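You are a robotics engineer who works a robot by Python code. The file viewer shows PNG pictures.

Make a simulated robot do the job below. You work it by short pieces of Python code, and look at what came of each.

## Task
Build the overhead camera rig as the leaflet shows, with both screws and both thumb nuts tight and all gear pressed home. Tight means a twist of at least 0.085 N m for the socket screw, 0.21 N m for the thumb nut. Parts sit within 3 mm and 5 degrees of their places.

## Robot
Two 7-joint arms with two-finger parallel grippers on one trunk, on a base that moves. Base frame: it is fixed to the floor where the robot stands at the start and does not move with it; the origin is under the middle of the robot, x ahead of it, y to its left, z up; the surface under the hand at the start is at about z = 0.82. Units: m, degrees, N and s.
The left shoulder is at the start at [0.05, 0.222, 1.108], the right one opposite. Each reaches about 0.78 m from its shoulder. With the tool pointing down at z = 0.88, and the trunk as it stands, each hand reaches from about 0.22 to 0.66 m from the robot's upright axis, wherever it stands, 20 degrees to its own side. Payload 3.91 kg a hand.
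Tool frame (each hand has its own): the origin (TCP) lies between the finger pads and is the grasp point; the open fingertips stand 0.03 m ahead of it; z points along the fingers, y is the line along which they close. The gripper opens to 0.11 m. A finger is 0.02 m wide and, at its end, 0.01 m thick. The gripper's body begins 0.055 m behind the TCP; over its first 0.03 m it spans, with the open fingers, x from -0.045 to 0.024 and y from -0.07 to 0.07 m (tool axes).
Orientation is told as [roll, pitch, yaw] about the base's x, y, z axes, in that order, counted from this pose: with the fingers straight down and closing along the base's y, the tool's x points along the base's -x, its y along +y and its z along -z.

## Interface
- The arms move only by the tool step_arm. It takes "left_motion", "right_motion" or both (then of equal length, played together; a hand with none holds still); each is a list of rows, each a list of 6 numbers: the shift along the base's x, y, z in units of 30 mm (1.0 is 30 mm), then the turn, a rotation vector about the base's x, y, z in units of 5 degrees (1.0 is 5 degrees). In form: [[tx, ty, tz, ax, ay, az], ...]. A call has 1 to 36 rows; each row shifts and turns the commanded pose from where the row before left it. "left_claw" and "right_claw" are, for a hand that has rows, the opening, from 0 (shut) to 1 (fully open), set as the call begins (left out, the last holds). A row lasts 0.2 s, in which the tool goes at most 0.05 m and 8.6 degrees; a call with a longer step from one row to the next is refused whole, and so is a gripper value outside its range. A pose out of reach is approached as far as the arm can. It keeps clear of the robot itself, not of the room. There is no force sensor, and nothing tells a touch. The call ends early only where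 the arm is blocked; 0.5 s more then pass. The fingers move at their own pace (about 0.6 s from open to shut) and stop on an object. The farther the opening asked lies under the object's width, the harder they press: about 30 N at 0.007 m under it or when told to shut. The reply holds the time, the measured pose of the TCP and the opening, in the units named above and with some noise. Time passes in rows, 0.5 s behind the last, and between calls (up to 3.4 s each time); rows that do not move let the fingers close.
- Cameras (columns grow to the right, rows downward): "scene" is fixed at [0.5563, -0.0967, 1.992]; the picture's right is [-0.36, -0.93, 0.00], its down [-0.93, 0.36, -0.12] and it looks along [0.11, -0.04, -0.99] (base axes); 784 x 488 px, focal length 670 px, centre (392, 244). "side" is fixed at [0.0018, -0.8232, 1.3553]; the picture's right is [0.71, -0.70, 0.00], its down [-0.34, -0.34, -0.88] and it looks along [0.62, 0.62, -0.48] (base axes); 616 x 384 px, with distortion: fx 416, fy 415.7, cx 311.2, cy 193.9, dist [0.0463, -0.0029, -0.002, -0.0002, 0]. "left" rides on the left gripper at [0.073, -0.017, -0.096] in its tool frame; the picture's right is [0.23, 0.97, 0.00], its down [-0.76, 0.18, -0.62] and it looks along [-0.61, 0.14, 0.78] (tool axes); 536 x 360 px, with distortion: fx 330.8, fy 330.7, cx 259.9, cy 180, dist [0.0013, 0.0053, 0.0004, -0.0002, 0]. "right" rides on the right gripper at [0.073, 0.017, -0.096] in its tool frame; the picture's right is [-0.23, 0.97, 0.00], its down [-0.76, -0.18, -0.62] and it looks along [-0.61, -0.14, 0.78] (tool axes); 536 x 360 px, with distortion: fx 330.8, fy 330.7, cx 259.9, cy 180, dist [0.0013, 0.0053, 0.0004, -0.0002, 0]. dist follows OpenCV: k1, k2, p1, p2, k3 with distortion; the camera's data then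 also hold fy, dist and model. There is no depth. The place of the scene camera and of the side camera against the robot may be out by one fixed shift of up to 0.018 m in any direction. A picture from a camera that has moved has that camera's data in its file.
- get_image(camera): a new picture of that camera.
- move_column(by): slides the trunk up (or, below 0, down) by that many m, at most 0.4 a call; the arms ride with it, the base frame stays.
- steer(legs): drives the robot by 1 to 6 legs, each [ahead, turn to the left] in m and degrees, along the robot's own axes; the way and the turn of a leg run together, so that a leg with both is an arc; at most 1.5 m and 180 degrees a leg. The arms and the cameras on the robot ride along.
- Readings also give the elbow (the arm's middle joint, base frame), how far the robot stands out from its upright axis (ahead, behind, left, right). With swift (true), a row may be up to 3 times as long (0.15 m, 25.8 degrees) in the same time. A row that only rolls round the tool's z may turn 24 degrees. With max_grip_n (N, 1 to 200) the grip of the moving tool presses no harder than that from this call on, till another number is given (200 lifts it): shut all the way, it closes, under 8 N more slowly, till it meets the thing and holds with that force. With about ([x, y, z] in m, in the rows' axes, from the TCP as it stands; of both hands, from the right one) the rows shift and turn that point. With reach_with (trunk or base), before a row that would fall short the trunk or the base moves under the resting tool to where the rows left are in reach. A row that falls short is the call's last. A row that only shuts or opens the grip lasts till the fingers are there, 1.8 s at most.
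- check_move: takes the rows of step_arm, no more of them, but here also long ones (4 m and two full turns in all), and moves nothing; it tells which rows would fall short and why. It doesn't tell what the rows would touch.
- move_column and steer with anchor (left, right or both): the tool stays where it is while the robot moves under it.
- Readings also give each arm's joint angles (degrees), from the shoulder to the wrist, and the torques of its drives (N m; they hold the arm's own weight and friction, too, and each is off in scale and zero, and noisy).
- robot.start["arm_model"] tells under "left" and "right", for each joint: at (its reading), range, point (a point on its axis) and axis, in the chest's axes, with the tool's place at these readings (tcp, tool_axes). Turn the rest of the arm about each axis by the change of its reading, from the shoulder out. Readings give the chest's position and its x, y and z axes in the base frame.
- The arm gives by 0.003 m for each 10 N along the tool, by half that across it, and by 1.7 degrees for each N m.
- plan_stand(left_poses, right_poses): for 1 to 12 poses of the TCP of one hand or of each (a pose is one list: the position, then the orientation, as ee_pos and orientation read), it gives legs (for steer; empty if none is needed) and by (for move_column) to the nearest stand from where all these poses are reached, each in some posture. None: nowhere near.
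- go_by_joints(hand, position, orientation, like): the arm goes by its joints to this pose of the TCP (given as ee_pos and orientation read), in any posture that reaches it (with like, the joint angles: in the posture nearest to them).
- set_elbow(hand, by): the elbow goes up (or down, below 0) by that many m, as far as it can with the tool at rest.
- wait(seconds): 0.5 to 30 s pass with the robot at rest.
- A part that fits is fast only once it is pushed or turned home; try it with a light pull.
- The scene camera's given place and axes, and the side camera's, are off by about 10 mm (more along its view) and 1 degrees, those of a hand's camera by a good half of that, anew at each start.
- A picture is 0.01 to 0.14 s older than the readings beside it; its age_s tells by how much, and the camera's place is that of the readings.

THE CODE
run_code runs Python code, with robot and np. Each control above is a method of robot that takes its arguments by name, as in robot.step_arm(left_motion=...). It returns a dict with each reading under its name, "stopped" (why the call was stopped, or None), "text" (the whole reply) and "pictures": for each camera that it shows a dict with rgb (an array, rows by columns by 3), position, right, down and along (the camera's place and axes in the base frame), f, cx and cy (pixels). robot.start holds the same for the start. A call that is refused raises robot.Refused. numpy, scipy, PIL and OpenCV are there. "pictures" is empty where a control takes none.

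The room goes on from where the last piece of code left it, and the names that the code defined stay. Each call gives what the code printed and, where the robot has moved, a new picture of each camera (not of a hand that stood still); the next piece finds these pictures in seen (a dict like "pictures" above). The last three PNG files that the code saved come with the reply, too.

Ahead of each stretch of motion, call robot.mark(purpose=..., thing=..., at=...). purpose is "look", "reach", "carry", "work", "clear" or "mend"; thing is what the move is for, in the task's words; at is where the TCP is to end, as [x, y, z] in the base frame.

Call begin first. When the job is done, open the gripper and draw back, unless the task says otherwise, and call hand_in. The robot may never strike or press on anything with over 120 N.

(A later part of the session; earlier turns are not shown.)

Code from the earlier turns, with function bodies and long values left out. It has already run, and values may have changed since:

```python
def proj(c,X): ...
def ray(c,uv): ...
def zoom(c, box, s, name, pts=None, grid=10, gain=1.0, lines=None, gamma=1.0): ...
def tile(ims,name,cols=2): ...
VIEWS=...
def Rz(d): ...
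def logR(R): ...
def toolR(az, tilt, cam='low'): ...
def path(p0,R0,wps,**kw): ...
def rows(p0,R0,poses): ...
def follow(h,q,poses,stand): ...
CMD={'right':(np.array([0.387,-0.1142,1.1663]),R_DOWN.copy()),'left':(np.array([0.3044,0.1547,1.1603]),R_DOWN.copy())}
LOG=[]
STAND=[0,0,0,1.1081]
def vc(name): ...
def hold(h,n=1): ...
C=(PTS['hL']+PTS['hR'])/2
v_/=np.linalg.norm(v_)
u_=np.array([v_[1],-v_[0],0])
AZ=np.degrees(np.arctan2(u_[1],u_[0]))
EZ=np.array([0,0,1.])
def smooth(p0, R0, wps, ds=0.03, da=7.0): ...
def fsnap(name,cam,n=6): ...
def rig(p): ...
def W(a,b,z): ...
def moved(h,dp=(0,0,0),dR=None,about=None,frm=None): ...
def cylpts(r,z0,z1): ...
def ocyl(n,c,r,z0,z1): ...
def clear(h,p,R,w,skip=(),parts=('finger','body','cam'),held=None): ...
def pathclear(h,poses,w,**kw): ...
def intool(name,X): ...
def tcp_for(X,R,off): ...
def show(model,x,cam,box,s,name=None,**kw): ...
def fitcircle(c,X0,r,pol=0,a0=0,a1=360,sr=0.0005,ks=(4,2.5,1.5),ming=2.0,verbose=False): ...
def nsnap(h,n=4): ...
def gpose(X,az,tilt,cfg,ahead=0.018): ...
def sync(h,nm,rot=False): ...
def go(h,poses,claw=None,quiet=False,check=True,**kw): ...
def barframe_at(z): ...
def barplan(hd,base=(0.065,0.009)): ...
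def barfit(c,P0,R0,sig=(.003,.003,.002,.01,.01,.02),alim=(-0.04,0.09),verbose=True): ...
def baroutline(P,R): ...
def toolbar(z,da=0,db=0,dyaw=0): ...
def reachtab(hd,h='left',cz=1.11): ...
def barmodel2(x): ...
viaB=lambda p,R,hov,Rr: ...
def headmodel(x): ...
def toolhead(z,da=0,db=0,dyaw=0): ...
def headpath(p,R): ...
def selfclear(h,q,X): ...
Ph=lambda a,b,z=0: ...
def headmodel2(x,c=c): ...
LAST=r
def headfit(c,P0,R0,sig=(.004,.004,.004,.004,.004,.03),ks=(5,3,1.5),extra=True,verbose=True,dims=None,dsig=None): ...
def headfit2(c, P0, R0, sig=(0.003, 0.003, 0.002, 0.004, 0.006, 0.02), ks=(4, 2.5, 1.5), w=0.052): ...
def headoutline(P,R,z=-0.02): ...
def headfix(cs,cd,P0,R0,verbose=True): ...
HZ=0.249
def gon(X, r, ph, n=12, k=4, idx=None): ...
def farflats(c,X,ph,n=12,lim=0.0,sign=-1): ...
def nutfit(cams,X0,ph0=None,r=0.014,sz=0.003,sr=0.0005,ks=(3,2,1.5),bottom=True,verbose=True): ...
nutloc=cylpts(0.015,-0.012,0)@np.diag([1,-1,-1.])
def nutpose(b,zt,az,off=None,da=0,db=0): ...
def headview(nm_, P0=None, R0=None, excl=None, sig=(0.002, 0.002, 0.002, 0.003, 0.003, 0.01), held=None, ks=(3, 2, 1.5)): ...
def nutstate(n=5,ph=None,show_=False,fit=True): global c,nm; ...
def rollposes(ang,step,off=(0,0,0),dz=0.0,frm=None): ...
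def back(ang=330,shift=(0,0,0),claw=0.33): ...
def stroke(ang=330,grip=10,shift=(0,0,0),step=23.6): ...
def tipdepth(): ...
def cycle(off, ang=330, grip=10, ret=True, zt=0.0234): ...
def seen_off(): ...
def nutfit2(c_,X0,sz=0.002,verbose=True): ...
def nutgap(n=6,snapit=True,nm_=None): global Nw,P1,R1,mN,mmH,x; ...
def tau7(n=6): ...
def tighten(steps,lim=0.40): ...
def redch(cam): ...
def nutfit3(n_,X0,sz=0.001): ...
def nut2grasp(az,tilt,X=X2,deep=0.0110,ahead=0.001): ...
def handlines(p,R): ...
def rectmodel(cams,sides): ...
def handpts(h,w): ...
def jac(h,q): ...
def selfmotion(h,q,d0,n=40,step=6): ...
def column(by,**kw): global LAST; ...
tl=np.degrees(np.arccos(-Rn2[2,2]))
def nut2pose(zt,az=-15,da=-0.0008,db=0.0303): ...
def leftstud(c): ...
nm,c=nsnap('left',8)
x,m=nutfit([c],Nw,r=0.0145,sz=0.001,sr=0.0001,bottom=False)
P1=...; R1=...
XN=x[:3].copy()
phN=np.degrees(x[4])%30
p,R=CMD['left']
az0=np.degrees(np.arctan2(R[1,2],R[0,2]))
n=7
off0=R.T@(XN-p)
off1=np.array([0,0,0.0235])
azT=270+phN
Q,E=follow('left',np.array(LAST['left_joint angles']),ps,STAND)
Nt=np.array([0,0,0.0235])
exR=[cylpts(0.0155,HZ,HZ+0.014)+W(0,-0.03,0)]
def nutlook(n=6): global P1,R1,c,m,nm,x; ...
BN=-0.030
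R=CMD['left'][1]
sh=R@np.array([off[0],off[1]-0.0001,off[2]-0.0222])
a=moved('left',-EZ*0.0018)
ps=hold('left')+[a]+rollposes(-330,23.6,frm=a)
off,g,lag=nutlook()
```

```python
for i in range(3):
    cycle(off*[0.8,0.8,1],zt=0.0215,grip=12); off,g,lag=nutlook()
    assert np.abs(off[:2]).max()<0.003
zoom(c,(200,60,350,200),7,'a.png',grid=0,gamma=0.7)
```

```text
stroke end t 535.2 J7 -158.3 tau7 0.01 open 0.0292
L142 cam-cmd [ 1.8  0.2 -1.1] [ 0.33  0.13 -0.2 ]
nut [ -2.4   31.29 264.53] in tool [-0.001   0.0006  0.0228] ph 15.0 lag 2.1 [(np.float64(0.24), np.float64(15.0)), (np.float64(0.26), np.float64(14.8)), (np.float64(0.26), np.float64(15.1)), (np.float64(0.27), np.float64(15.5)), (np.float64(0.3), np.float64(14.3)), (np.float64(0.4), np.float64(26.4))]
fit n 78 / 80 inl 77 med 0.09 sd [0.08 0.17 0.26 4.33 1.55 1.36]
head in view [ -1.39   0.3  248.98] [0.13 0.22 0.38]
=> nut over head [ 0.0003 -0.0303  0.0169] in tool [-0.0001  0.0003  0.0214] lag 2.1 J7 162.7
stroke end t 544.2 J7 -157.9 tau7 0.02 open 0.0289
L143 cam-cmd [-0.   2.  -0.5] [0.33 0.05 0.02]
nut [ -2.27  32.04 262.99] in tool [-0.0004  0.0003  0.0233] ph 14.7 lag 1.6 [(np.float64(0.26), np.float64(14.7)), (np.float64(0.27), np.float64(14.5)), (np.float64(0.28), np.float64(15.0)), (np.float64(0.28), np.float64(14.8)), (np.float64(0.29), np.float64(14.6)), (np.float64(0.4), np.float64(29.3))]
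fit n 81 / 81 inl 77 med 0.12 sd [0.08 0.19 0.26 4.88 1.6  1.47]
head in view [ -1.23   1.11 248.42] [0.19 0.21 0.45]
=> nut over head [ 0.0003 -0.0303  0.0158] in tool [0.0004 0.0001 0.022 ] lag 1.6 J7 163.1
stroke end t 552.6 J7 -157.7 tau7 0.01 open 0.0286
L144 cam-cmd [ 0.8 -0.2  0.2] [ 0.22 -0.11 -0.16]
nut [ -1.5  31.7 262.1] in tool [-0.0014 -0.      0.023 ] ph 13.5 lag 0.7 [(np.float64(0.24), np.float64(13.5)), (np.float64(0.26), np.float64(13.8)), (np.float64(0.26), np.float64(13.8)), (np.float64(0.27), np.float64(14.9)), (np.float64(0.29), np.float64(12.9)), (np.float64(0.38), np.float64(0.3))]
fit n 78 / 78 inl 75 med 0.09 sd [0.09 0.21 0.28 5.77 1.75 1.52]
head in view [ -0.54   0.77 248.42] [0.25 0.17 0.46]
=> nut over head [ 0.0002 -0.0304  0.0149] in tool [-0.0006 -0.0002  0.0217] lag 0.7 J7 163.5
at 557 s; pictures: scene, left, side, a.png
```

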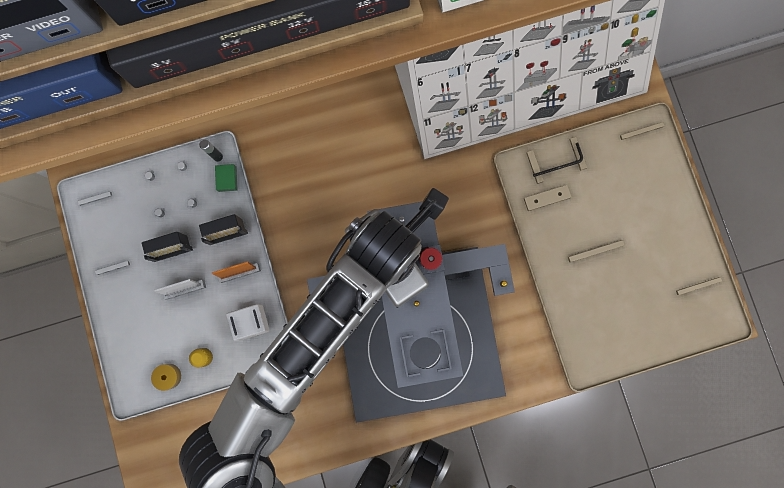

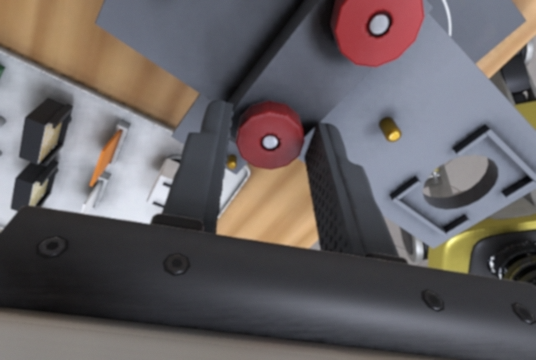

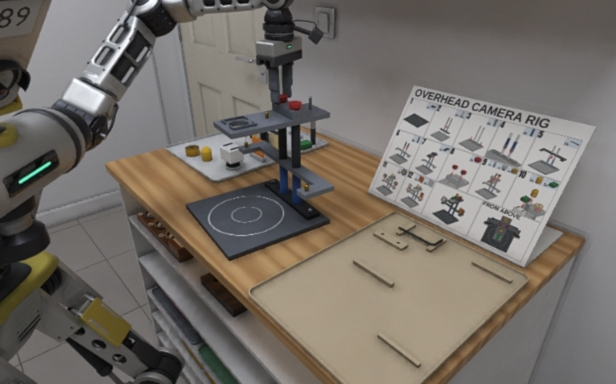

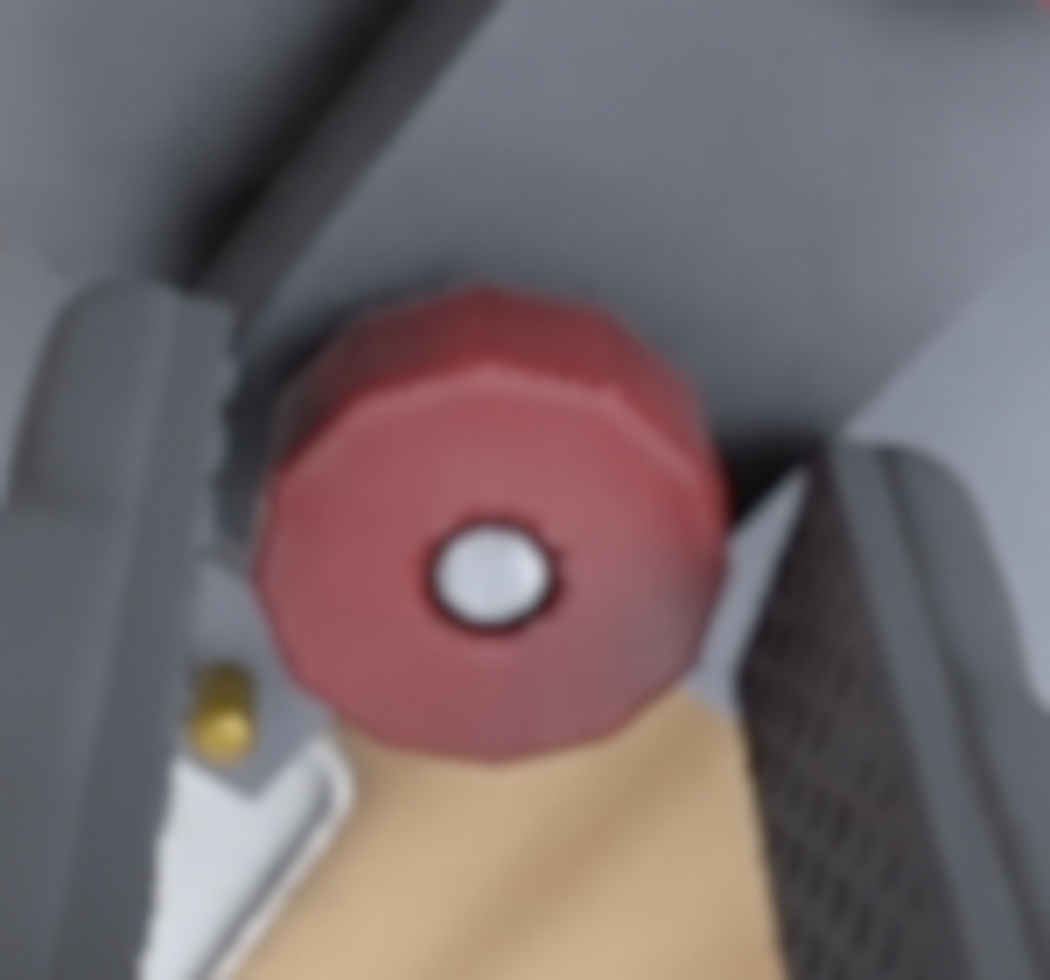

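```python
R=CMD['left'][1]; sh=R@np.array([off[0],off[1]-0.0001,off[2]-0.0198])
go('left',[moved('left',sh)]*2,quiet=True,check=False)
go('left',hold('left'),claw=0,max_grip_n=200,quiet=True)
tot=0; a=85; hist=[]
while tot+a<=318:
    go('left',rollposes(-a,22),check=False,quiet=True); tot+=a; t_=-LAST['left_joint torques'][6]; hist.append((tot,t_,LAST['left_opening'])); print(hist[-1],LAST['left_joint angles'][6])
    if t_>0.335 or (len(hist)>1 and hist[-2][1]>0.28 and t_<hist[-2][1]-0.1): break
    a=35 if t_<0.12 else (22 if t_<0.24 else 12)
off,g,lag=nutlook()
```

```text
(85, 0.11, 0.0279) 83.2
(120, 0.22, 0.0279) 49.3
(142, 0.26, 0.0279) 28.8
(154, 0.27, 0.0279) 17.1
(166, 0.26, 0.0275) 5.4
(178, 0.33, 0.028) -6.4
(190, 0.3, 0.0279) -18.5
(202, 0.39, 0.0279) -29.9
L145 cam-cmd [ 0.7 -0.9 -2.3] [-0.35  0.46  0.46]
nut [ -0.98  29.86 261.89] in tool [-0.0004  0.0002  0.0202] ph 24.5 lag 3.1 [(np.float64(0.22), np.float64(24.5)), (np.float64(0.22), np.float64(24.7)), (np.float64(0.23), np.float64(24.4)), (np.float64(0.27), np.float64(24.4)), (np.float64(0.28), np.float64(23.1)), (np.float64(0.42), np.float64(9.6))]
fit n 96 / 99 inl 91 med 0.10 sd [0.12 0.13 0.25 2.84 1.82 1.1 ]
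head in view [ -0.91   0.15 249.01] [0.2  0.06 0.03]
=> nut over head [ 0.0001 -0.0299  0.0131] in tool [-0.0002  0.0002  0.0199] lag 3.1 J7 -29.9
at 563 s; pictures: scene, left, side
```

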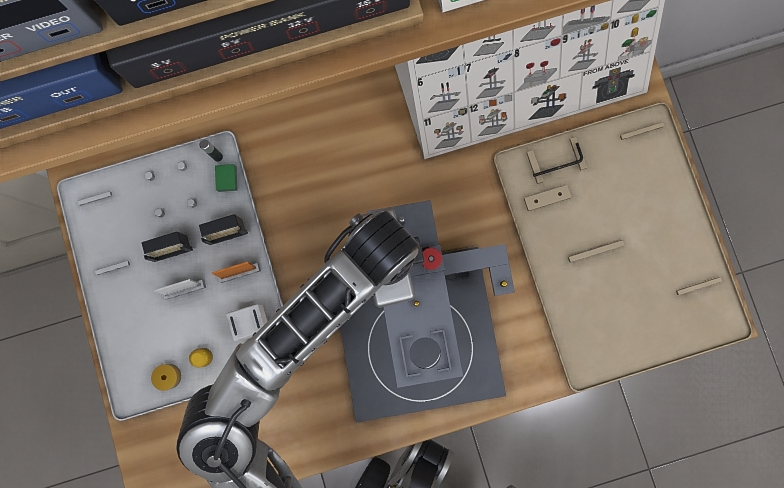

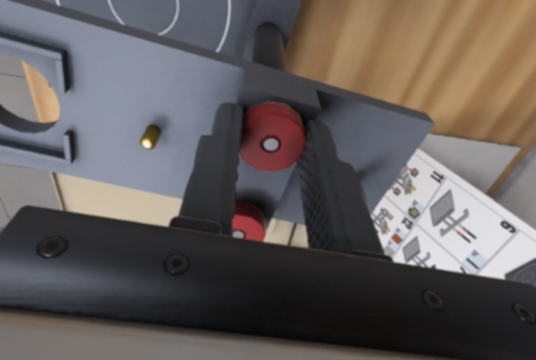

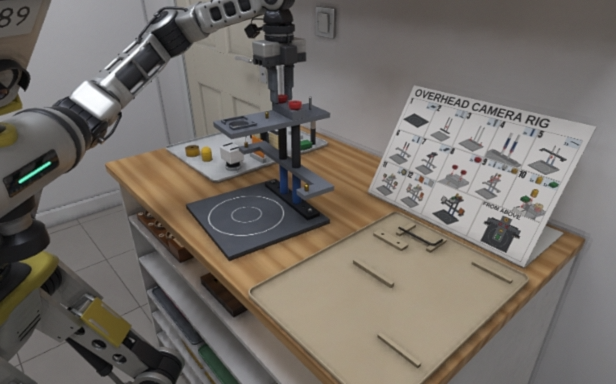

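```python
for i,(h,cm,r,st) in enumerate(LOG):
    q=rig(cm[0])
    if abs(abs(q[1])-90)<35 and q[2]<70 and abs(q[0])<35:
        R=cm[1]; az=np.degrees(np.arctan2(R[1,2],R[0,2])); tlt=np.degrees(np.arccos(-R[2,2]))
        st_=list(st); st_[3]=r['chest position'][2]
        print(i,h[0],r['t'],np.round(q),'az %.0f tilt %.0f'%(az,tlt),'open',r[h+'_opening'],'tau',r[h+'_joint torques'][4:],'J7',r[h+'_joint angles'][6])
```

```text
.78, -0.22, -0.02] J7 75.7
47 r 106.8 [ -9. -90.  42.] az -5 tilt 35 open 0.0184 tau [-0.38, -0.3, -0.04] J7 75.7
48 r 111.3 [ 11. -89.  42.] az 165 tilt 35 open 0.0184 tau [0.37, 0.37, 0.01] J7 -154.4
49 r 112.0 [ 11. -89.  42.] az 165 tilt 35 open 0.0088 tau [0.12, 0.56, -0.04] J7 -154.5
50 r 116.4 [ -9. -90.  42.] az -5 tilt 35 open 0.0089 tau [-0.69, 0.03, -0.04] J7 75.8
51 r 117.4 [ -9. -90.  42.] az -5 tilt 35 open 0.0187 tau [-0.38, -0.19, -0.06] J7 75.6
52 r 121.8 [ 11. -89.  42.] az 165 tilt 35 open 0.0187 tau [0.47, 0.33, 0.02] J7 -154.2
53 r 122.2 [ 12. -89.  42.] az 165 tilt 35 open 0.0187 tau [0.32, 0.53, -0.07] J7 -154.5
54 r 123.4 [ 12. -89.  42.] az 165 tilt 35 open 0.0094 tau [0.53, 0.33, -0.01] J7 -154.6
55 r 127.9 [ -9. -90.  42.] az -5 tilt 35 open 0.0088 tau [-0.76, -0.17, -0.09] J7 76.1
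56 r 128.6 [ -9. -90.  42.] az -5 tilt 35 open 0.0188 tau [-0.38, -0.24, -0.08] J7 75.9
57 r 133.0 [ 12. -89.  42.] az 165 tilt 35 open 0.0188 tau [0.33, 0.42, -0.02] J7 -156.0
58 r 133.4 [ 11. -89.  42.] az 165 tilt 35 open 0.0188 tau [0.38, 0.41, 0.01] J7 -155.2
59 r 134.4 [ 11. -89.  42.] az 165 tilt 35 open 0.0093 tau [0.09, 0.54, 0.01] J7 -155.2
60 r 138.8 [ -9. -90.  42.] az -5 tilt 35 open 0.0093 tau [-1.2, 0.32, -0.03] J7 76.0
61 r 139.6 [ -9. -90.  42.] az -5 tilt 35 open 0.0182 tau [-0.35, -0.29, -0.07] J7 76.0
62 r 144.0 [ 11. -89.  42.] az 165 tilt 35 open 0.0182 tau [0.43, 0.35, -0.08] J7 -154.9
63 r 144.7 [ 11. -89.  42.] az 165 tilt 35 open 0.0092 tau [0.22, 0.62, -0.02] J7 -154.9
64 r 149.2 [ -9. -90.  42.] az -5 tilt 35 open 0.009 tau [-0.9, -0.3, 0.04] J7 76.1
65 r 149.7 [ -9. -90.  42.] az -5 tilt 35 open 0.019 tau [-0.36, -0.28, -0.13] J7 75.5
66 r 154.1 [ 11. -89.  42.] az 165 tilt 35 open 0.019 tau [0.3, 0.54, 0.01] J7 -155.0
67 r 154.6 [ 11. -89.  42.] az 165 tilt 35 open 0.0088 tau [0.22, 0.49, 0.01] J7 -155.1
68 r 156.0 [ 10. -94.  42.] az 135 tilt 35 open 0.0083 tau [0.49, 0.6, 0.02] J7 -125.0
69 r 157.4 [  6. -98.  42.] az 105 tilt 35 open 0.0079 tau [1.18, 0.41, 0.04] J7 -95.7
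70 r 158.8 [   2. -100.   42.] az 80 tilt 35 open 0.0077 tau [0.6, -0.58, 0.22] J7 -70.5
71 r 160.1 [ -3. -99.  42.] az 55 tilt 35 open 0.0086 tau [-0.1, -0.9, -0.02] J7 -33.6
72 r 160.6 [ -3. -99.  42.] az 55 tilt 35 open 0.0187 tau [0.26, -0.5, -0.1] J7 -33.6
76 r 170.2 [-10.  93.  58.] az -20 tilt 35 open 0.009 tau [-0.54, -0.13, 0.05] J7 95.8
77 r 170.8 [-11.  93.  55.] az -20 tilt 35 open 0.009 tau [-0.57, -0.03, 0.06] J7 96.3
78 r 171.9 [-11.  94.  49.] az -20 tilt 35 open 0.009 tau [-0.51, -0.04, 0.0] J7 96.5
79 r 173.3 [-11.  94.  43.] az -20 tilt 35 open 0.009 tau [-0.32, -0.54, -0.05] J7 96.8
80 r 175.5 [ -1. 103.  42.] az -92 tilt 35 open 0.009 tau [0.23, 0.46, 0.02] J7 138.0
81 r 176.1 [ -1. 103.  42.] az -92 tilt 35 open 0.022 tau [-0.26, 0.33, -0.06] J7 138.0
84 l 187.5 [-10.  91.  43.] az -22 tilt 35 open 0.019 tau [-0.64, 0.17, 0.05] J7 79.1
85 l 188.0 [-10.  92.  42.] az -22 tilt 35 open 0.019 tau [-0.67, 0.16, 0.04] J7 79.3
86 l 189.4 [-10.  92.  42.] az -22 tilt 35 open 0.0092 tau [-0.56, 0.66, -0.01] J7 79.9
87 l 193.9 [11. 92. 43.] az 178 tilt 35 open 0.0089 tau [0.39, 0.59, -0.02] J7 -136.7
88 l 194.7 [11. 92. 43.] az 178 tilt 35 open 0.019 tau [0.16, -0.3, 0.05] J7 -136.9
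89 l 198.8 [-10.  92.  42.] az -22 tilt 35 open 0.019 tau [-0.63, 0.07, -0.01] J7 81.0
90 l 200.1 [-10.  92.  42.] az -22 tilt 35 open 0.0088 tau [-0.37, 0.64, -0.04] J7 80.5
91 l 204.2 [11. 92. 43.] az 178 tilt 35 open 0.0087 tau [-0.26, 0.2, -0.03] J7 -136.6
92 l 204.7 [11. 92. 43.] az 178 tilt 35 open 0.0189 tau [0.15, -0.28, 0.03] J7 -136.8
93 l 209.0 [-10.  92.  42.] az -22 tilt 35 open 0.0189 tau [-0.53, 0.23, -0.09] J7 81.7
94 l 209.6 [-9. 92. 42.] az -22 tilt 35 open 0.0189 tau [-0.5, 0.05, -0.05] J7 81.4
95 l 210.3 [-9. 92. 42.] az -22 tilt 35 open 0.0095 tau [-0.58, 0.27, 0.0] J7 81.8
96 l 214.4 [11. 92. 43.] az 178 tilt 35 open 0.0087 tau [0.07, 0.11, -0.06] J7 -134.8
97 l 215.2 [11. 92. 43.] az 178 tilt 35 open 0.0186 tau [0.24, -0.5, 0.04] J7 -135.2
98 l 219.5 [-9. 92. 42.] az -22 tilt 35 open 0.0186 tau [-0.52, 0.04, 0.0] J7 82.0
99 l 220.2 [-9. 92. 42.] az -22 tilt 35 open 0.0089 tau [-0.62, 0.31, 0.0] J7 82.0
100 l 224.4 [11. 92. 43.] az 178 tilt 35 open 0.0088 tau [0.18, -0.21, -0.04] J7 -134.6
101 l 224.9 [11. 92. 43.] az 178 tilt 35 open 0.0189 tau [0.23, -0.25, 0.03] J7 -134.4
102 l 229.2 [-9. 92. 42.] az -22 tilt 35 open 0.0189 tau [-0.54, 0.01, -0.06] J7 82.0
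103 l 229.7 [-9. 94. 43.] az -22 tilt 35 open 0.0189 tau [-0.51, 0.16, -0.04] J7 81.7
104 l 230.4 [-9. 94. 43.] az -22 tilt 35 open 0.0093 tau [-0.58, 0.05, -0.05] J7 81.6
105 l 234.6 [11. 92. 43.] az 178 tilt 35 open 0.0089 tau [0.65, -0.38, -0.04] J7 -134.7
106 l 235.3 [11. 92. 43.] az 178 tilt 35 open 0.0188 tau [0.24, -0.32, 0.02] J7 -134.4
107 l 239.6 [-9. 94. 43.] az -22 tilt 35 open 0.0188 tau [-0.55, 0.21, -0.07] J7 82.0
108 l 240.1 [-9. 93. 42.] az -22 tilt 35 open 0.0188 tau [-0.59, 0.02, 0.01] J7 82.0
109 l 241.3 [-9. 93. 42.] az -22 tilt 35 open 0.0086 tau [-0.6, 0.24, 0.0] J7 82.0
110 l 245.5 [11. 92. 42.] az 178 tilt 35 open 0.0086 tau [-0.06, 0.16, 0.02] J7 -134.3
111 l 246.1 [11. 92. 42.] az 178 tilt 35 open 0.019 tau [0.28, -0.28, 0.06] J7 -134.1
112 l 250.3 [-9. 93. 42.] az -22 tilt 35 open 0.019 tau [-0.65, 0.05, 0.01] J7 82.0
113 l 251.0 [-9. 93. 42.] az -22 tilt 35 open 0.0093 tau [-0.52, 0.28, -0.02] J7 82.2
114 l 255.2 [11. 92. 42.] az 178 tilt 35 open 0.0086 tau [1.13, -0.75, -0.07] J7 -134.2
115 l 256.0 [11. 92. 42.] az 178 tilt 35 open 0.0184 tau [0.18, -0.4, -0.02] J7 -133.8
116 l 260.3 [-9. 93. 42.] az -22 tilt 35 open 0.0184 tau [-0.51, 0.02, -0.04] J7 82.4
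117 l 260.7 [-8. 92. 43.] az -22 tilt 35 open 0.0184 tau [-0.52, 0.19, -0.05] J7 82.0
118 l 261.7 [-8. 92. 43.] az -22 tilt 35 open 0.0088 tau [-0.6, 0.32, -0.05] J7 81.5
119 l 265.9 [11. 92. 42.] az 178 tilt 35 open 0.0089 tau [0.73, -0.13, -0.06] J7 -132.7
120 l 266.6 [11. 92. 42.] az 178 tilt 35 open 0.0192 tau [0.24, -0.29, -0.04] J7 -132.7
121 l 270.8 [-8. 92. 43.] az -22 tilt 35 open 0.0192 tau [-0.61, 0.03, 0.01] J7 82.4
122 l 271.5 [-8. 92. 43.] az -22 tilt 35 open 0.0093 tau [-0.6, 0.31, -0.01] J7 82.5
123 l 275.7 [13. 93. 43.] az 178 tilt 35 open 0.0086 tau [-0.06, -0.41, -0.04] J7 -132.8
124 l 276.2 [13. 93. 43.] az 178 tilt 35 open 0.0187 tau [0.31, -0.28, 0.03] J7 -132.8
125 l 280.5 [-8. 92. 43.] az -22 tilt 35 open 0.0187 tau [-0.47, 0.19, -0.04] J7 83.6
126 l 281.2 [-8. 92. 43.] az -22 tilt 35 open 0.0089 tau [-0.64, 0.25, -0.02] J7 83.8
127 l 285.6 [13. 93. 43.] az 178 tilt 35 open 0.0089 tau [-0.17, 0.02, -0.04] J7 -132.6
128 l 286.1 [13. 93. 43.] az 178 tilt 35 open 0.0191 tau [0.27, -0.24, 0.01] J7 -132.4
129 l 290.3 [-8. 92. 43.] az -22 tilt 35 open 0.0191 tau [-0.48, 0.13, -0.08] J7 83.0
130 l 291.3 [-8. 92. 43.] az -22 tilt 35 open 0.0091 tau [-0.5, 0.34, -0.02] J7 83.0
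131 l 295.7 [13. 93. 43.] az 178 tilt 35 open 0.0086 tau [-0.09, -0.23, -0.02] J7 -132.1
132 l 296.2 [13. 93. 43.] az 178 tilt 35 open 0.0188 tau [0.28, -0.18, 0.0] J7 -132.2
133 l 300.5 [-8. 92. 43.] az -22 tilt 35 open 0.0189 tau [-0.48, 0.03, -0.05] J7 83.7
134 l 301.3 [-8. 92. 43.] az -22 tilt 35 open 0.0092 tau [-0.61, -0.04, 0.05] J7 83.3
135 l 305.5 [13. 93. 43.] az 178 tilt 35 open 0.0093 tau [0.33, -0.33, -0.06] J7 -132.0
136 l 306.0 [13. 93. 43.] az 178 tilt 35 open 0.0182 tau [0.29, -0.26, 0.01] J7 -132.4
137 l 310.3 [-8. 92. 43.] az -22 tilt 35 open 0.0182 tau [-0.62, 0.06, 0.0] J7 83.8
138 l 310.8 [-8. 92. 43.] az -22 tilt 35 open 0.0086 tau [-0.56, 0.54, -0.02] J7 83.8
139 l 312.7 [-4. 99. 42.] az -62 tilt 35 open 0.0085 tau [-0.01, 0.15, -0.07] J7 19.5
140 l 314.1 [  1. 101.  42.] az -92 tilt 35 open 0.0089 tau [0.0, 0.3, -0.09] J7 -54.1
141 l 315.5 [  6. 101.  42.] az -117 tilt 35 open 0.0087 tau [0.1, 0.08, -0.11] J7 -81.5
142 l 316.7 [10. 99. 42.] az -142 tilt 35 open 0.0083 tau [0.15, 0.73, -0.18] J7 -99.7
143 l 317.3 [10. 99. 42.] az -142 tilt 35 open 0.0227 tau [0.45, 0.0, 0.03] J7 -99.9
at 563 s; pictures: none, as the robot has not moved
```

```python
robot.mark(purpose='clear',thing='thumb nut',at=[float(v) for v in CMD['left'][0]+EZ*0.03])
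go('left',hold('left'),claw=0.36)
ocyl('nutL',W(0,0.03,0),0.015,C[2]+HZ,C[2]+HZ+0.0135); exR=[cylpts(0.0155,HZ,HZ+0.014)+W(0,b,0) for b in(.03,-.03)]
cs=fsnap('Sx','scene',16); cd=fsnap('Dx','side',16)
c105=vc('L105'); c143=vc('L143')
tile([zoom(c105,(400,70,536,220),6,None,grid=10,gamma=0.7),zoom(c143,(365,100,536,250),5,None,grid=10,gamma=0.7)],'a.png')
zoom(cs,(385,285,470,395),11,'b.png',grid=5,gamma=0.8)
tile([zoom(cs,(215,295,280,350),11,None,grid=5,gamma=1.3),zoom(cd,(180,135,255,175),10,None,grid=5,gamma=1.0)],'c.png')
```

```text
t=564.0 left cmd [ 0.6399 -0.1074  1.1149] meas-cmd [ 1.8 -1.1 -2.9] [-0.43  0.47 -0.12] fk-cmd [ 1.3 -0.5 -0.5] [-0.31  0.38 -0.21] open 0.0397
   q [ -39.8  129.7   57.1   73.1  116.9 -106.4  -30.6] tau [10.52, 5.3, 5.08, -3.07, -0.05, 0.04, -0.07] chest z 1.0646 stopped: None
at 564 s; pictures: scene, left, side, a.png, b.png, c.png
```

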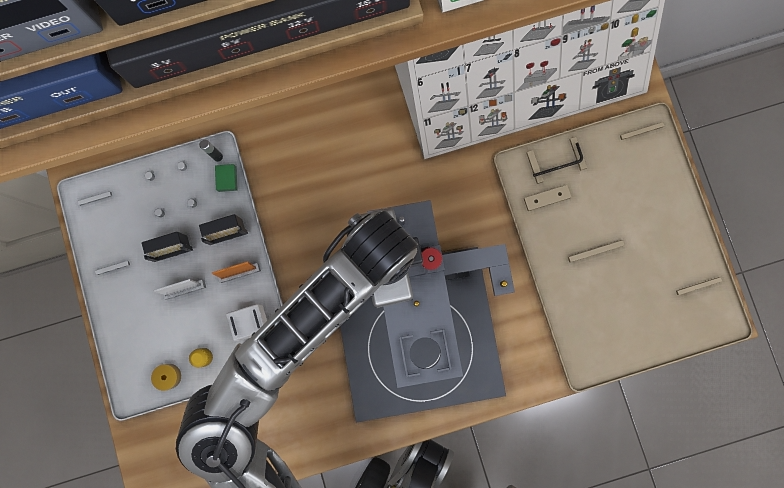

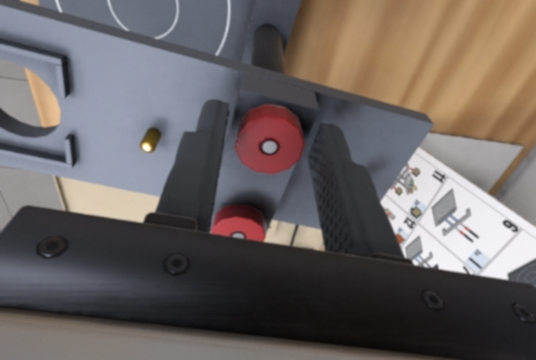

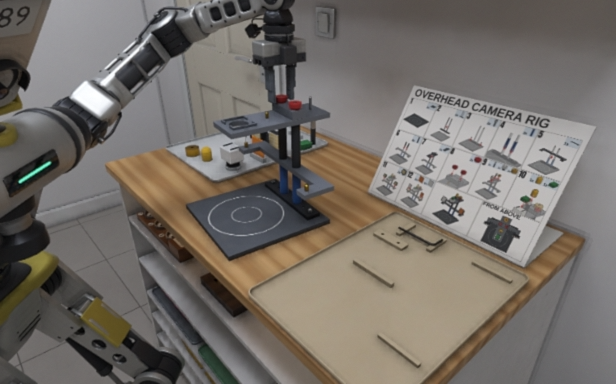

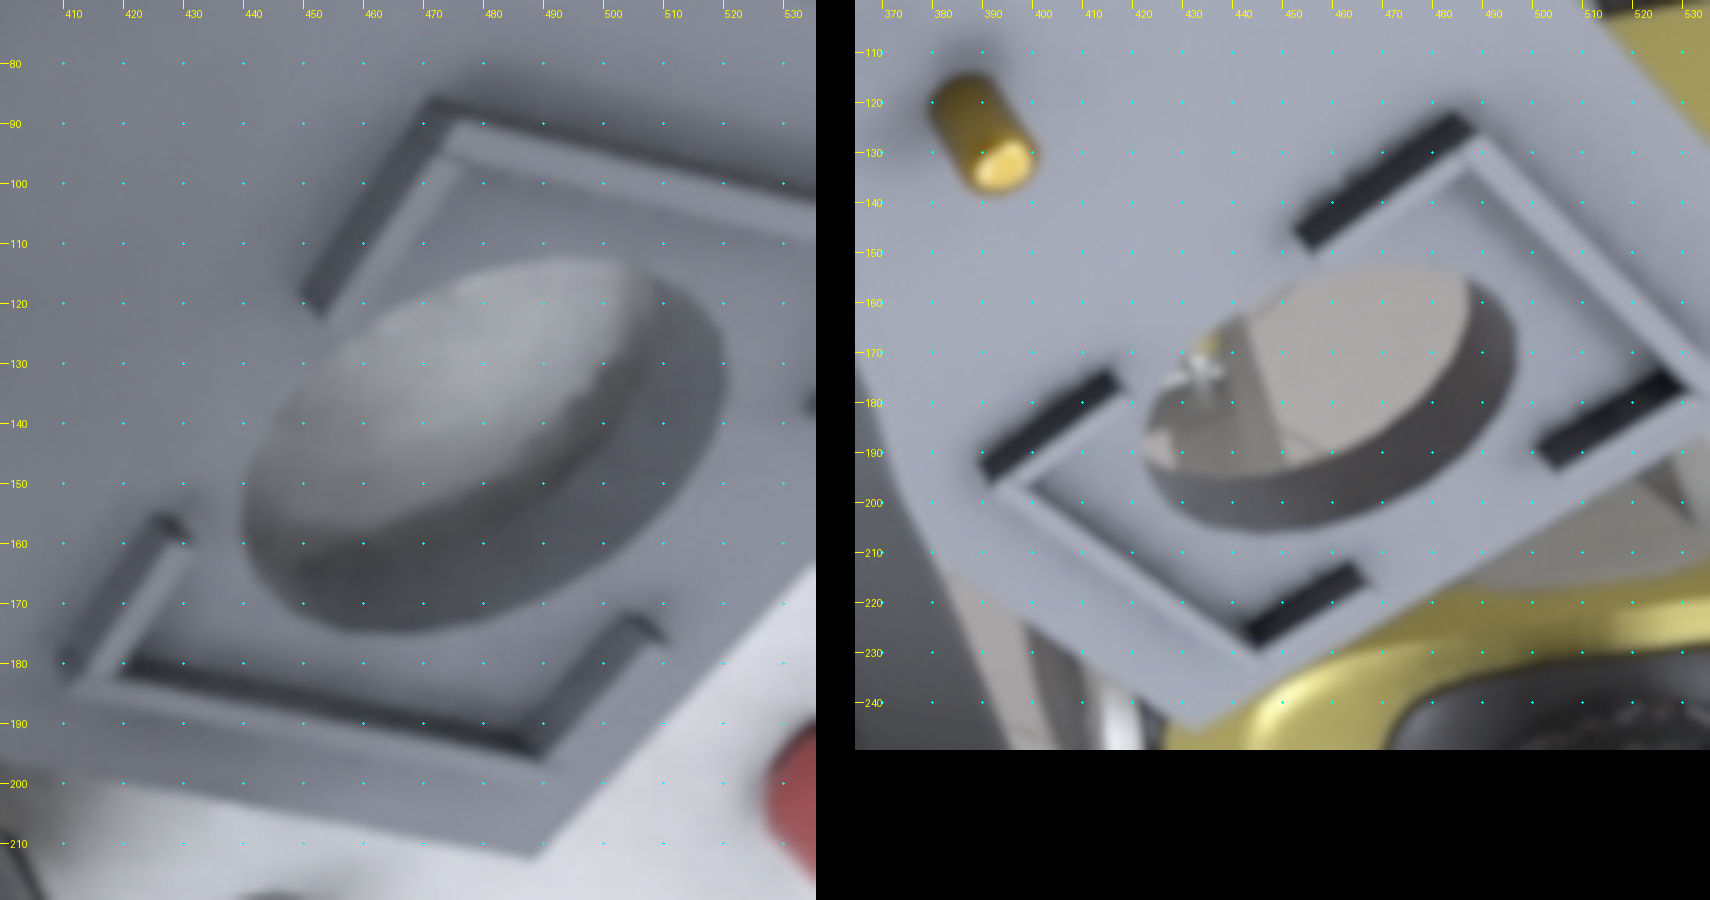

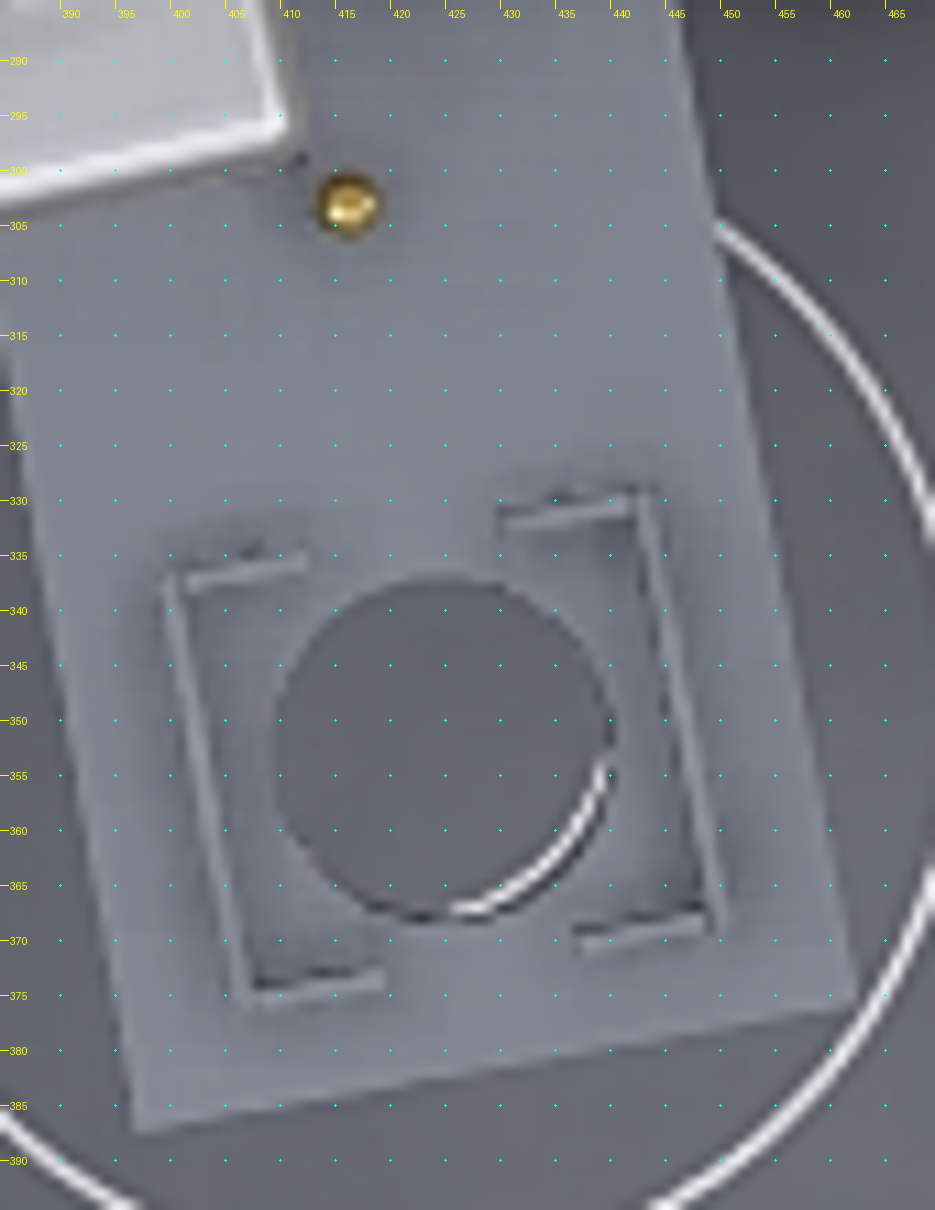

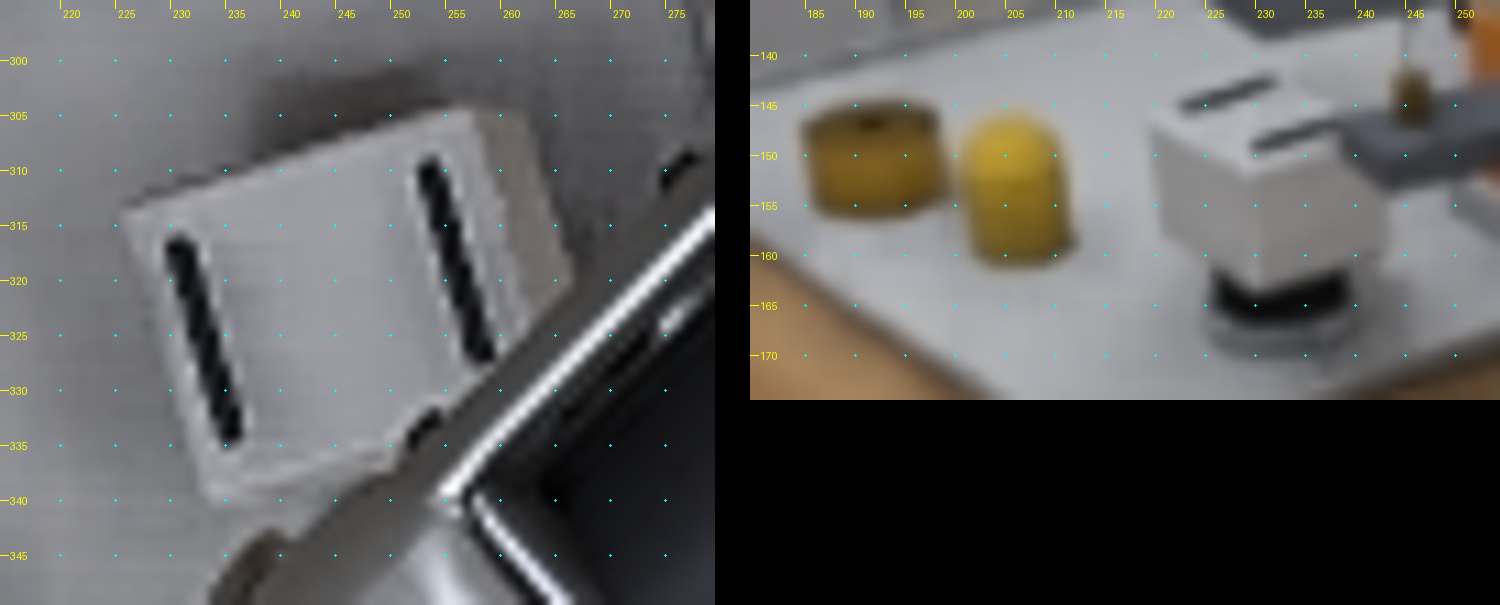

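```python
PHd,RHd,m2=headfix(cs,cd,W(-0.0005,0,HZ),Rz(AZ+180)); print(rig(PHd),np.degrees(logR(RHd@Rz(AZ+180).T)))
Hd=lambda a,b,z=0:PHd+RHd@np.array([a,b,z])
views=[(cs,PHd,RHd)]
for n_ in('L143','L145','L130','L138'):
    P_,R_,_=headview(n_,W(-0.0007,0,HZ),Rz(AZ+180),excl=exR+[cylpts(0.0155,HZ,HZ+0.02)+W(0,0.03,0)],sig=(.002,.002,.002,.003,.003,.005),ks=(5,3,1.5)); views.append((vc(n_),P_,R_))
def tri_head(obs):
    A=np.zeros((3,3));b=np.zeros(3)
    for i,uv in obs:
        c_,P_,R_=views[i]; d=R_.T@ray(c_,uv)[0]; o=R_.T@(c_['position']-P_); M=np.eye(3)-np.outer(d,d); A+=M; b+=M@o
    X=np.linalg.solve(A,b); return np.round(X*1000,2),[np.round(proj(views[i][0],views[i][1]+views[i][2]@X)[0]-uv,1) for i,uv in obs]
print('stud top',tri_head([(0,(416.2,303.1)),(1,(393.8,132.6))]))
def on_head(i,uv,z):
    c_,P_,R_=views[i]; d=R_.T@ray(c_,uv)[0]; o=R_.T@(c_['position']-P_); return np.round((o+d*(z-o[2])/d[2])*1000,2)
print('pocket outer corner',tri_head([(0,(399.2,336.5)),(1,(392,196.5))]),tri_head([(0,(443.2,329.2)),(1,(489,126.5))]))
for uv in((401.3,338.4),(441.8,331.3),(448.2,367.3),(407.8,374.3)): print(on_head(0,uv,-0.016))
X,r_,m_,x_=fitcircle(cs,Hd(0.125,0,-0.02),0.0215,ks=(2,1.5),a0=AZ-120,a1=AZ+150); print((X-PHd)@RHd,r_)
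zoom(views[4][0],(290,10,380,90),10,'a.png',grid=10,gamma=0.7)
zoom(views[2][0],(0,20,190,180),6,'b.png',grid=10,gamma=0.7)
```

```text
fit n 190 / 196 inl 189 med 0.11 sd [0.35 0.21 0.34 7.83 2.61 1.19 0.35 0.34 0.09]
[-85.17 165.15  46.01]
[ -0.1   -0.85 248.69] [ 0.6782 -0.1766  0.0404]
fit n 78 / 79 inl 75 med 0.10 sd [0.08 0.15 0.26 3.55 1.48 1.43]
head in view [ -1.21   1.15 248.48] [0.09 0.21 0.45]
fit n 88 / 91 inl 82 med 0.10 sd [0.14 0.13 0.24 2.69 1.67 1.04]
head in view [ -0.88   0.12 248.89] [0.08 0.03 0.05]
fit n 66 / 66 inl 64 med 0.17 sd [0.11 0.18 0.21 5.38 4.28 0.98]
head in view [ -0.14   0.21 249.18] [-0.68 -0.26  0.39]
fit n 63 / 69 inl 58 med 0.17 sd [0.12 0.2  0.44 2.84 3.62 2.36]
head in view [ -0.83   0.95 250.39] [-0.04  0.22 -0.06]
stud top (array([56.35,  0.06, -7.54]), [array([0.1, 0. ]), array([-0.2,  0.1])])
pocket outer corner (array([ 97.32, -30.95, -14.28]), [array([0., 0.]), array([-0.,  0.])]) (array([ 97.96,  31.01, -14.96]), [array([ 0.2, -0. ]), array([-0.6,  0.4])])
[100.4  -28.56 -16.  ]
[100.46  28.33 -16.  ]
[150.23  28.11 -16.  ]
[150.01 -28.25 -16.  ]
[ 0.1255  0.0001 -0.02  ] 0.021684916122096828
at 564 s; pictures: a.png, b.png
```

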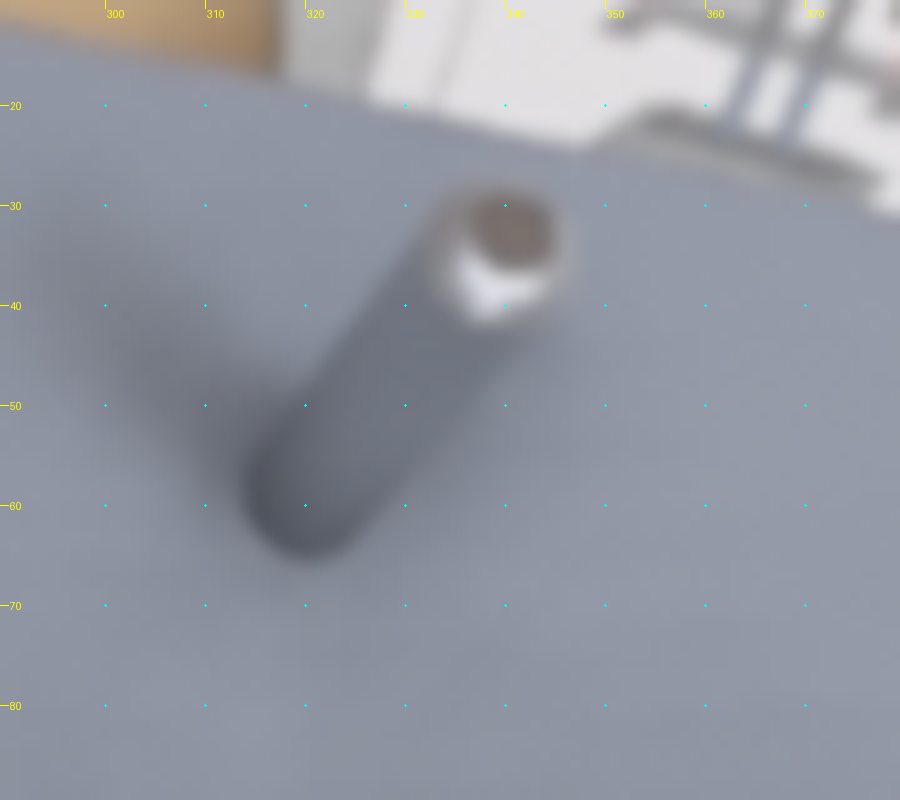

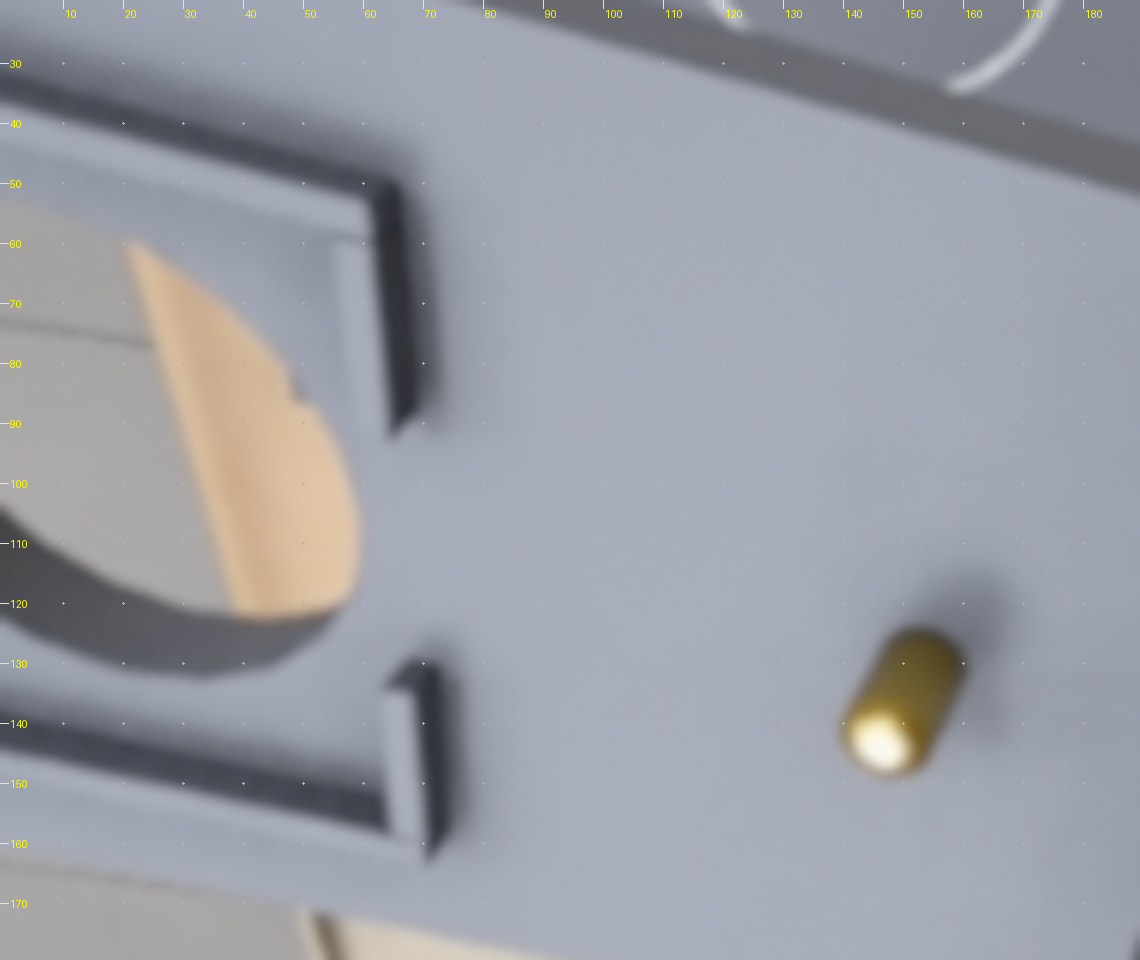

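```python
print('pin',tri_head([(4,(340.8,32.3)),(3,(None,None))]) if False else on_head(4,(340.8,32.3),0.010),on_head(4,(320.5,58.5),-0.02))
nm,c=nsnap('left',3); sync('left',nm,rot=True); p,R=CMD['left']; print(np.degrees(np.arctan2(R[1,0],R[0,0])))
XM=np.array([0.9632,0.0985,0.909])
for az,tilt in((0,45),(8,45),(8,42),(15,45)):
    pg,Rg=gpose(XM-EZ*0.016,az,tilt,'up'); pre=pg+EZ*0.035-Rg[:,2]*0.008
    ps=smooth(p,R,[(p+EZ*0.028,R),(p+EZ*0.035+v_*0.06+u_*0.02,toolR(60,8,'up')),(np.array([0.80,0.04,1.05]),toolR(az+12,35,'up')),(pre,Rg)],ds=0.04,da=7.5)
    print(az,tilt,len(ps),pathclear('left',ps[1:],0.036),clear('left',pg,Rg,0.032,skip=('mast',)),robot.check_move(left_motion=rows(p,R,ps+[(pg,Rg)]))['text'][:200])
```

```text
pin [-60.8   0.6  10. ] [-60.72   0.66 -20.  ]
L146 cam-cmd [ 1.3  0.5 -0.8] [-0.36  0.44 -0.22]
80.83911574111985
0 45 16 ((0.0128, 'finger', 'mast'), 14) (0.0396, 'finger', 'green') every row is in reach
8 45 15 ((0.0128, 'finger', 'mast'), 13) (0.0386, 'finger', 'green') every row is in reach
8 42 15 ((0.013, 'finger', 'mast'), 13) (0.0382, 'finger', 'green') every row is in reach
15 45 15 ((0.0127, 'finger', 'mast'), 13) (0.0378, 'finger', 'green') every row is in reach
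at 564 s; pictures: scene, side
```

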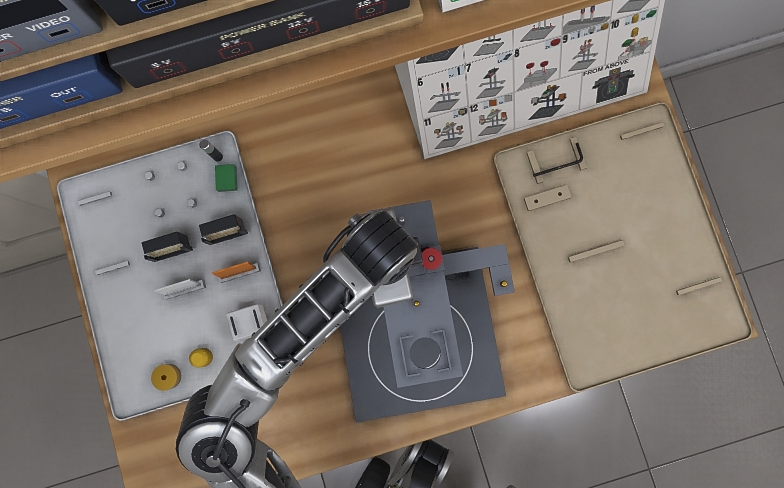

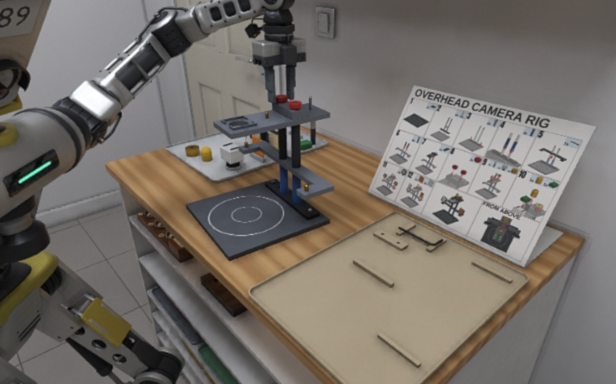

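```python
AZM,TM,DM=8,42,0.024
pg,Rg=gpose(XM-EZ*DM,AZM,TM,'up'); pre=pg+EZ*0.040-Rg[:,2]*0.008
ps=smooth(p,R,[(p+EZ*0.028,R),(p+EZ*0.035+v_*0.06+u_*0.02,toolR(60,8,'up')),(np.array([0.80,0.04,1.05]),toolR(AZM+12,35,'up')),(pre,Rg)],ds=0.04,da=7.5)
print(pathclear('left',ps[1:],0.036),clear('left',pg,Rg,0.036,skip=('mast',)))
robot.mark(purpose='reach',thing='mast',at=[float(v) for v in pg])
go('left',ps,claw=0.33)
nm,c=nsnap('left',6); sync('left',nm,rot=True)
uv=proj(c,XM)[0]; zoom(c,(uv[0]-70,uv[1]-50,uv[0]+70,uv[1]+90),7,'a.png',grid=10,gamma=0.7,pts=proj(c,[XM,XM-EZ*0.085]))
```

```text
((0.0112, 'finger', 'mast'), 13) (0.0321, 'finger', 'green')
t=567.5 left cmd [0.946  0.0961 0.9443] meas-cmd [-1.1 -1.1 -0.6] [ 0.  -0.  -0.1] fk-cmd [-1.1 -0.2  0.1] [-0.11 -0.04 -0.15] open 0.0365
   q [ -55.8  115.7   30.8   47.9   90.1  -46.7 -133.8] tau [9.57, 7.64, 4.02, -3.83, -0.5, 0.56, 0.02] chest z 1.0616 stopped: None
L147 cam-cmd [-1.7  0.8 -0.7] [-0.06 -0.03 -0.2 ]
at 567 s; pictures: scene, left, side, a.png
```

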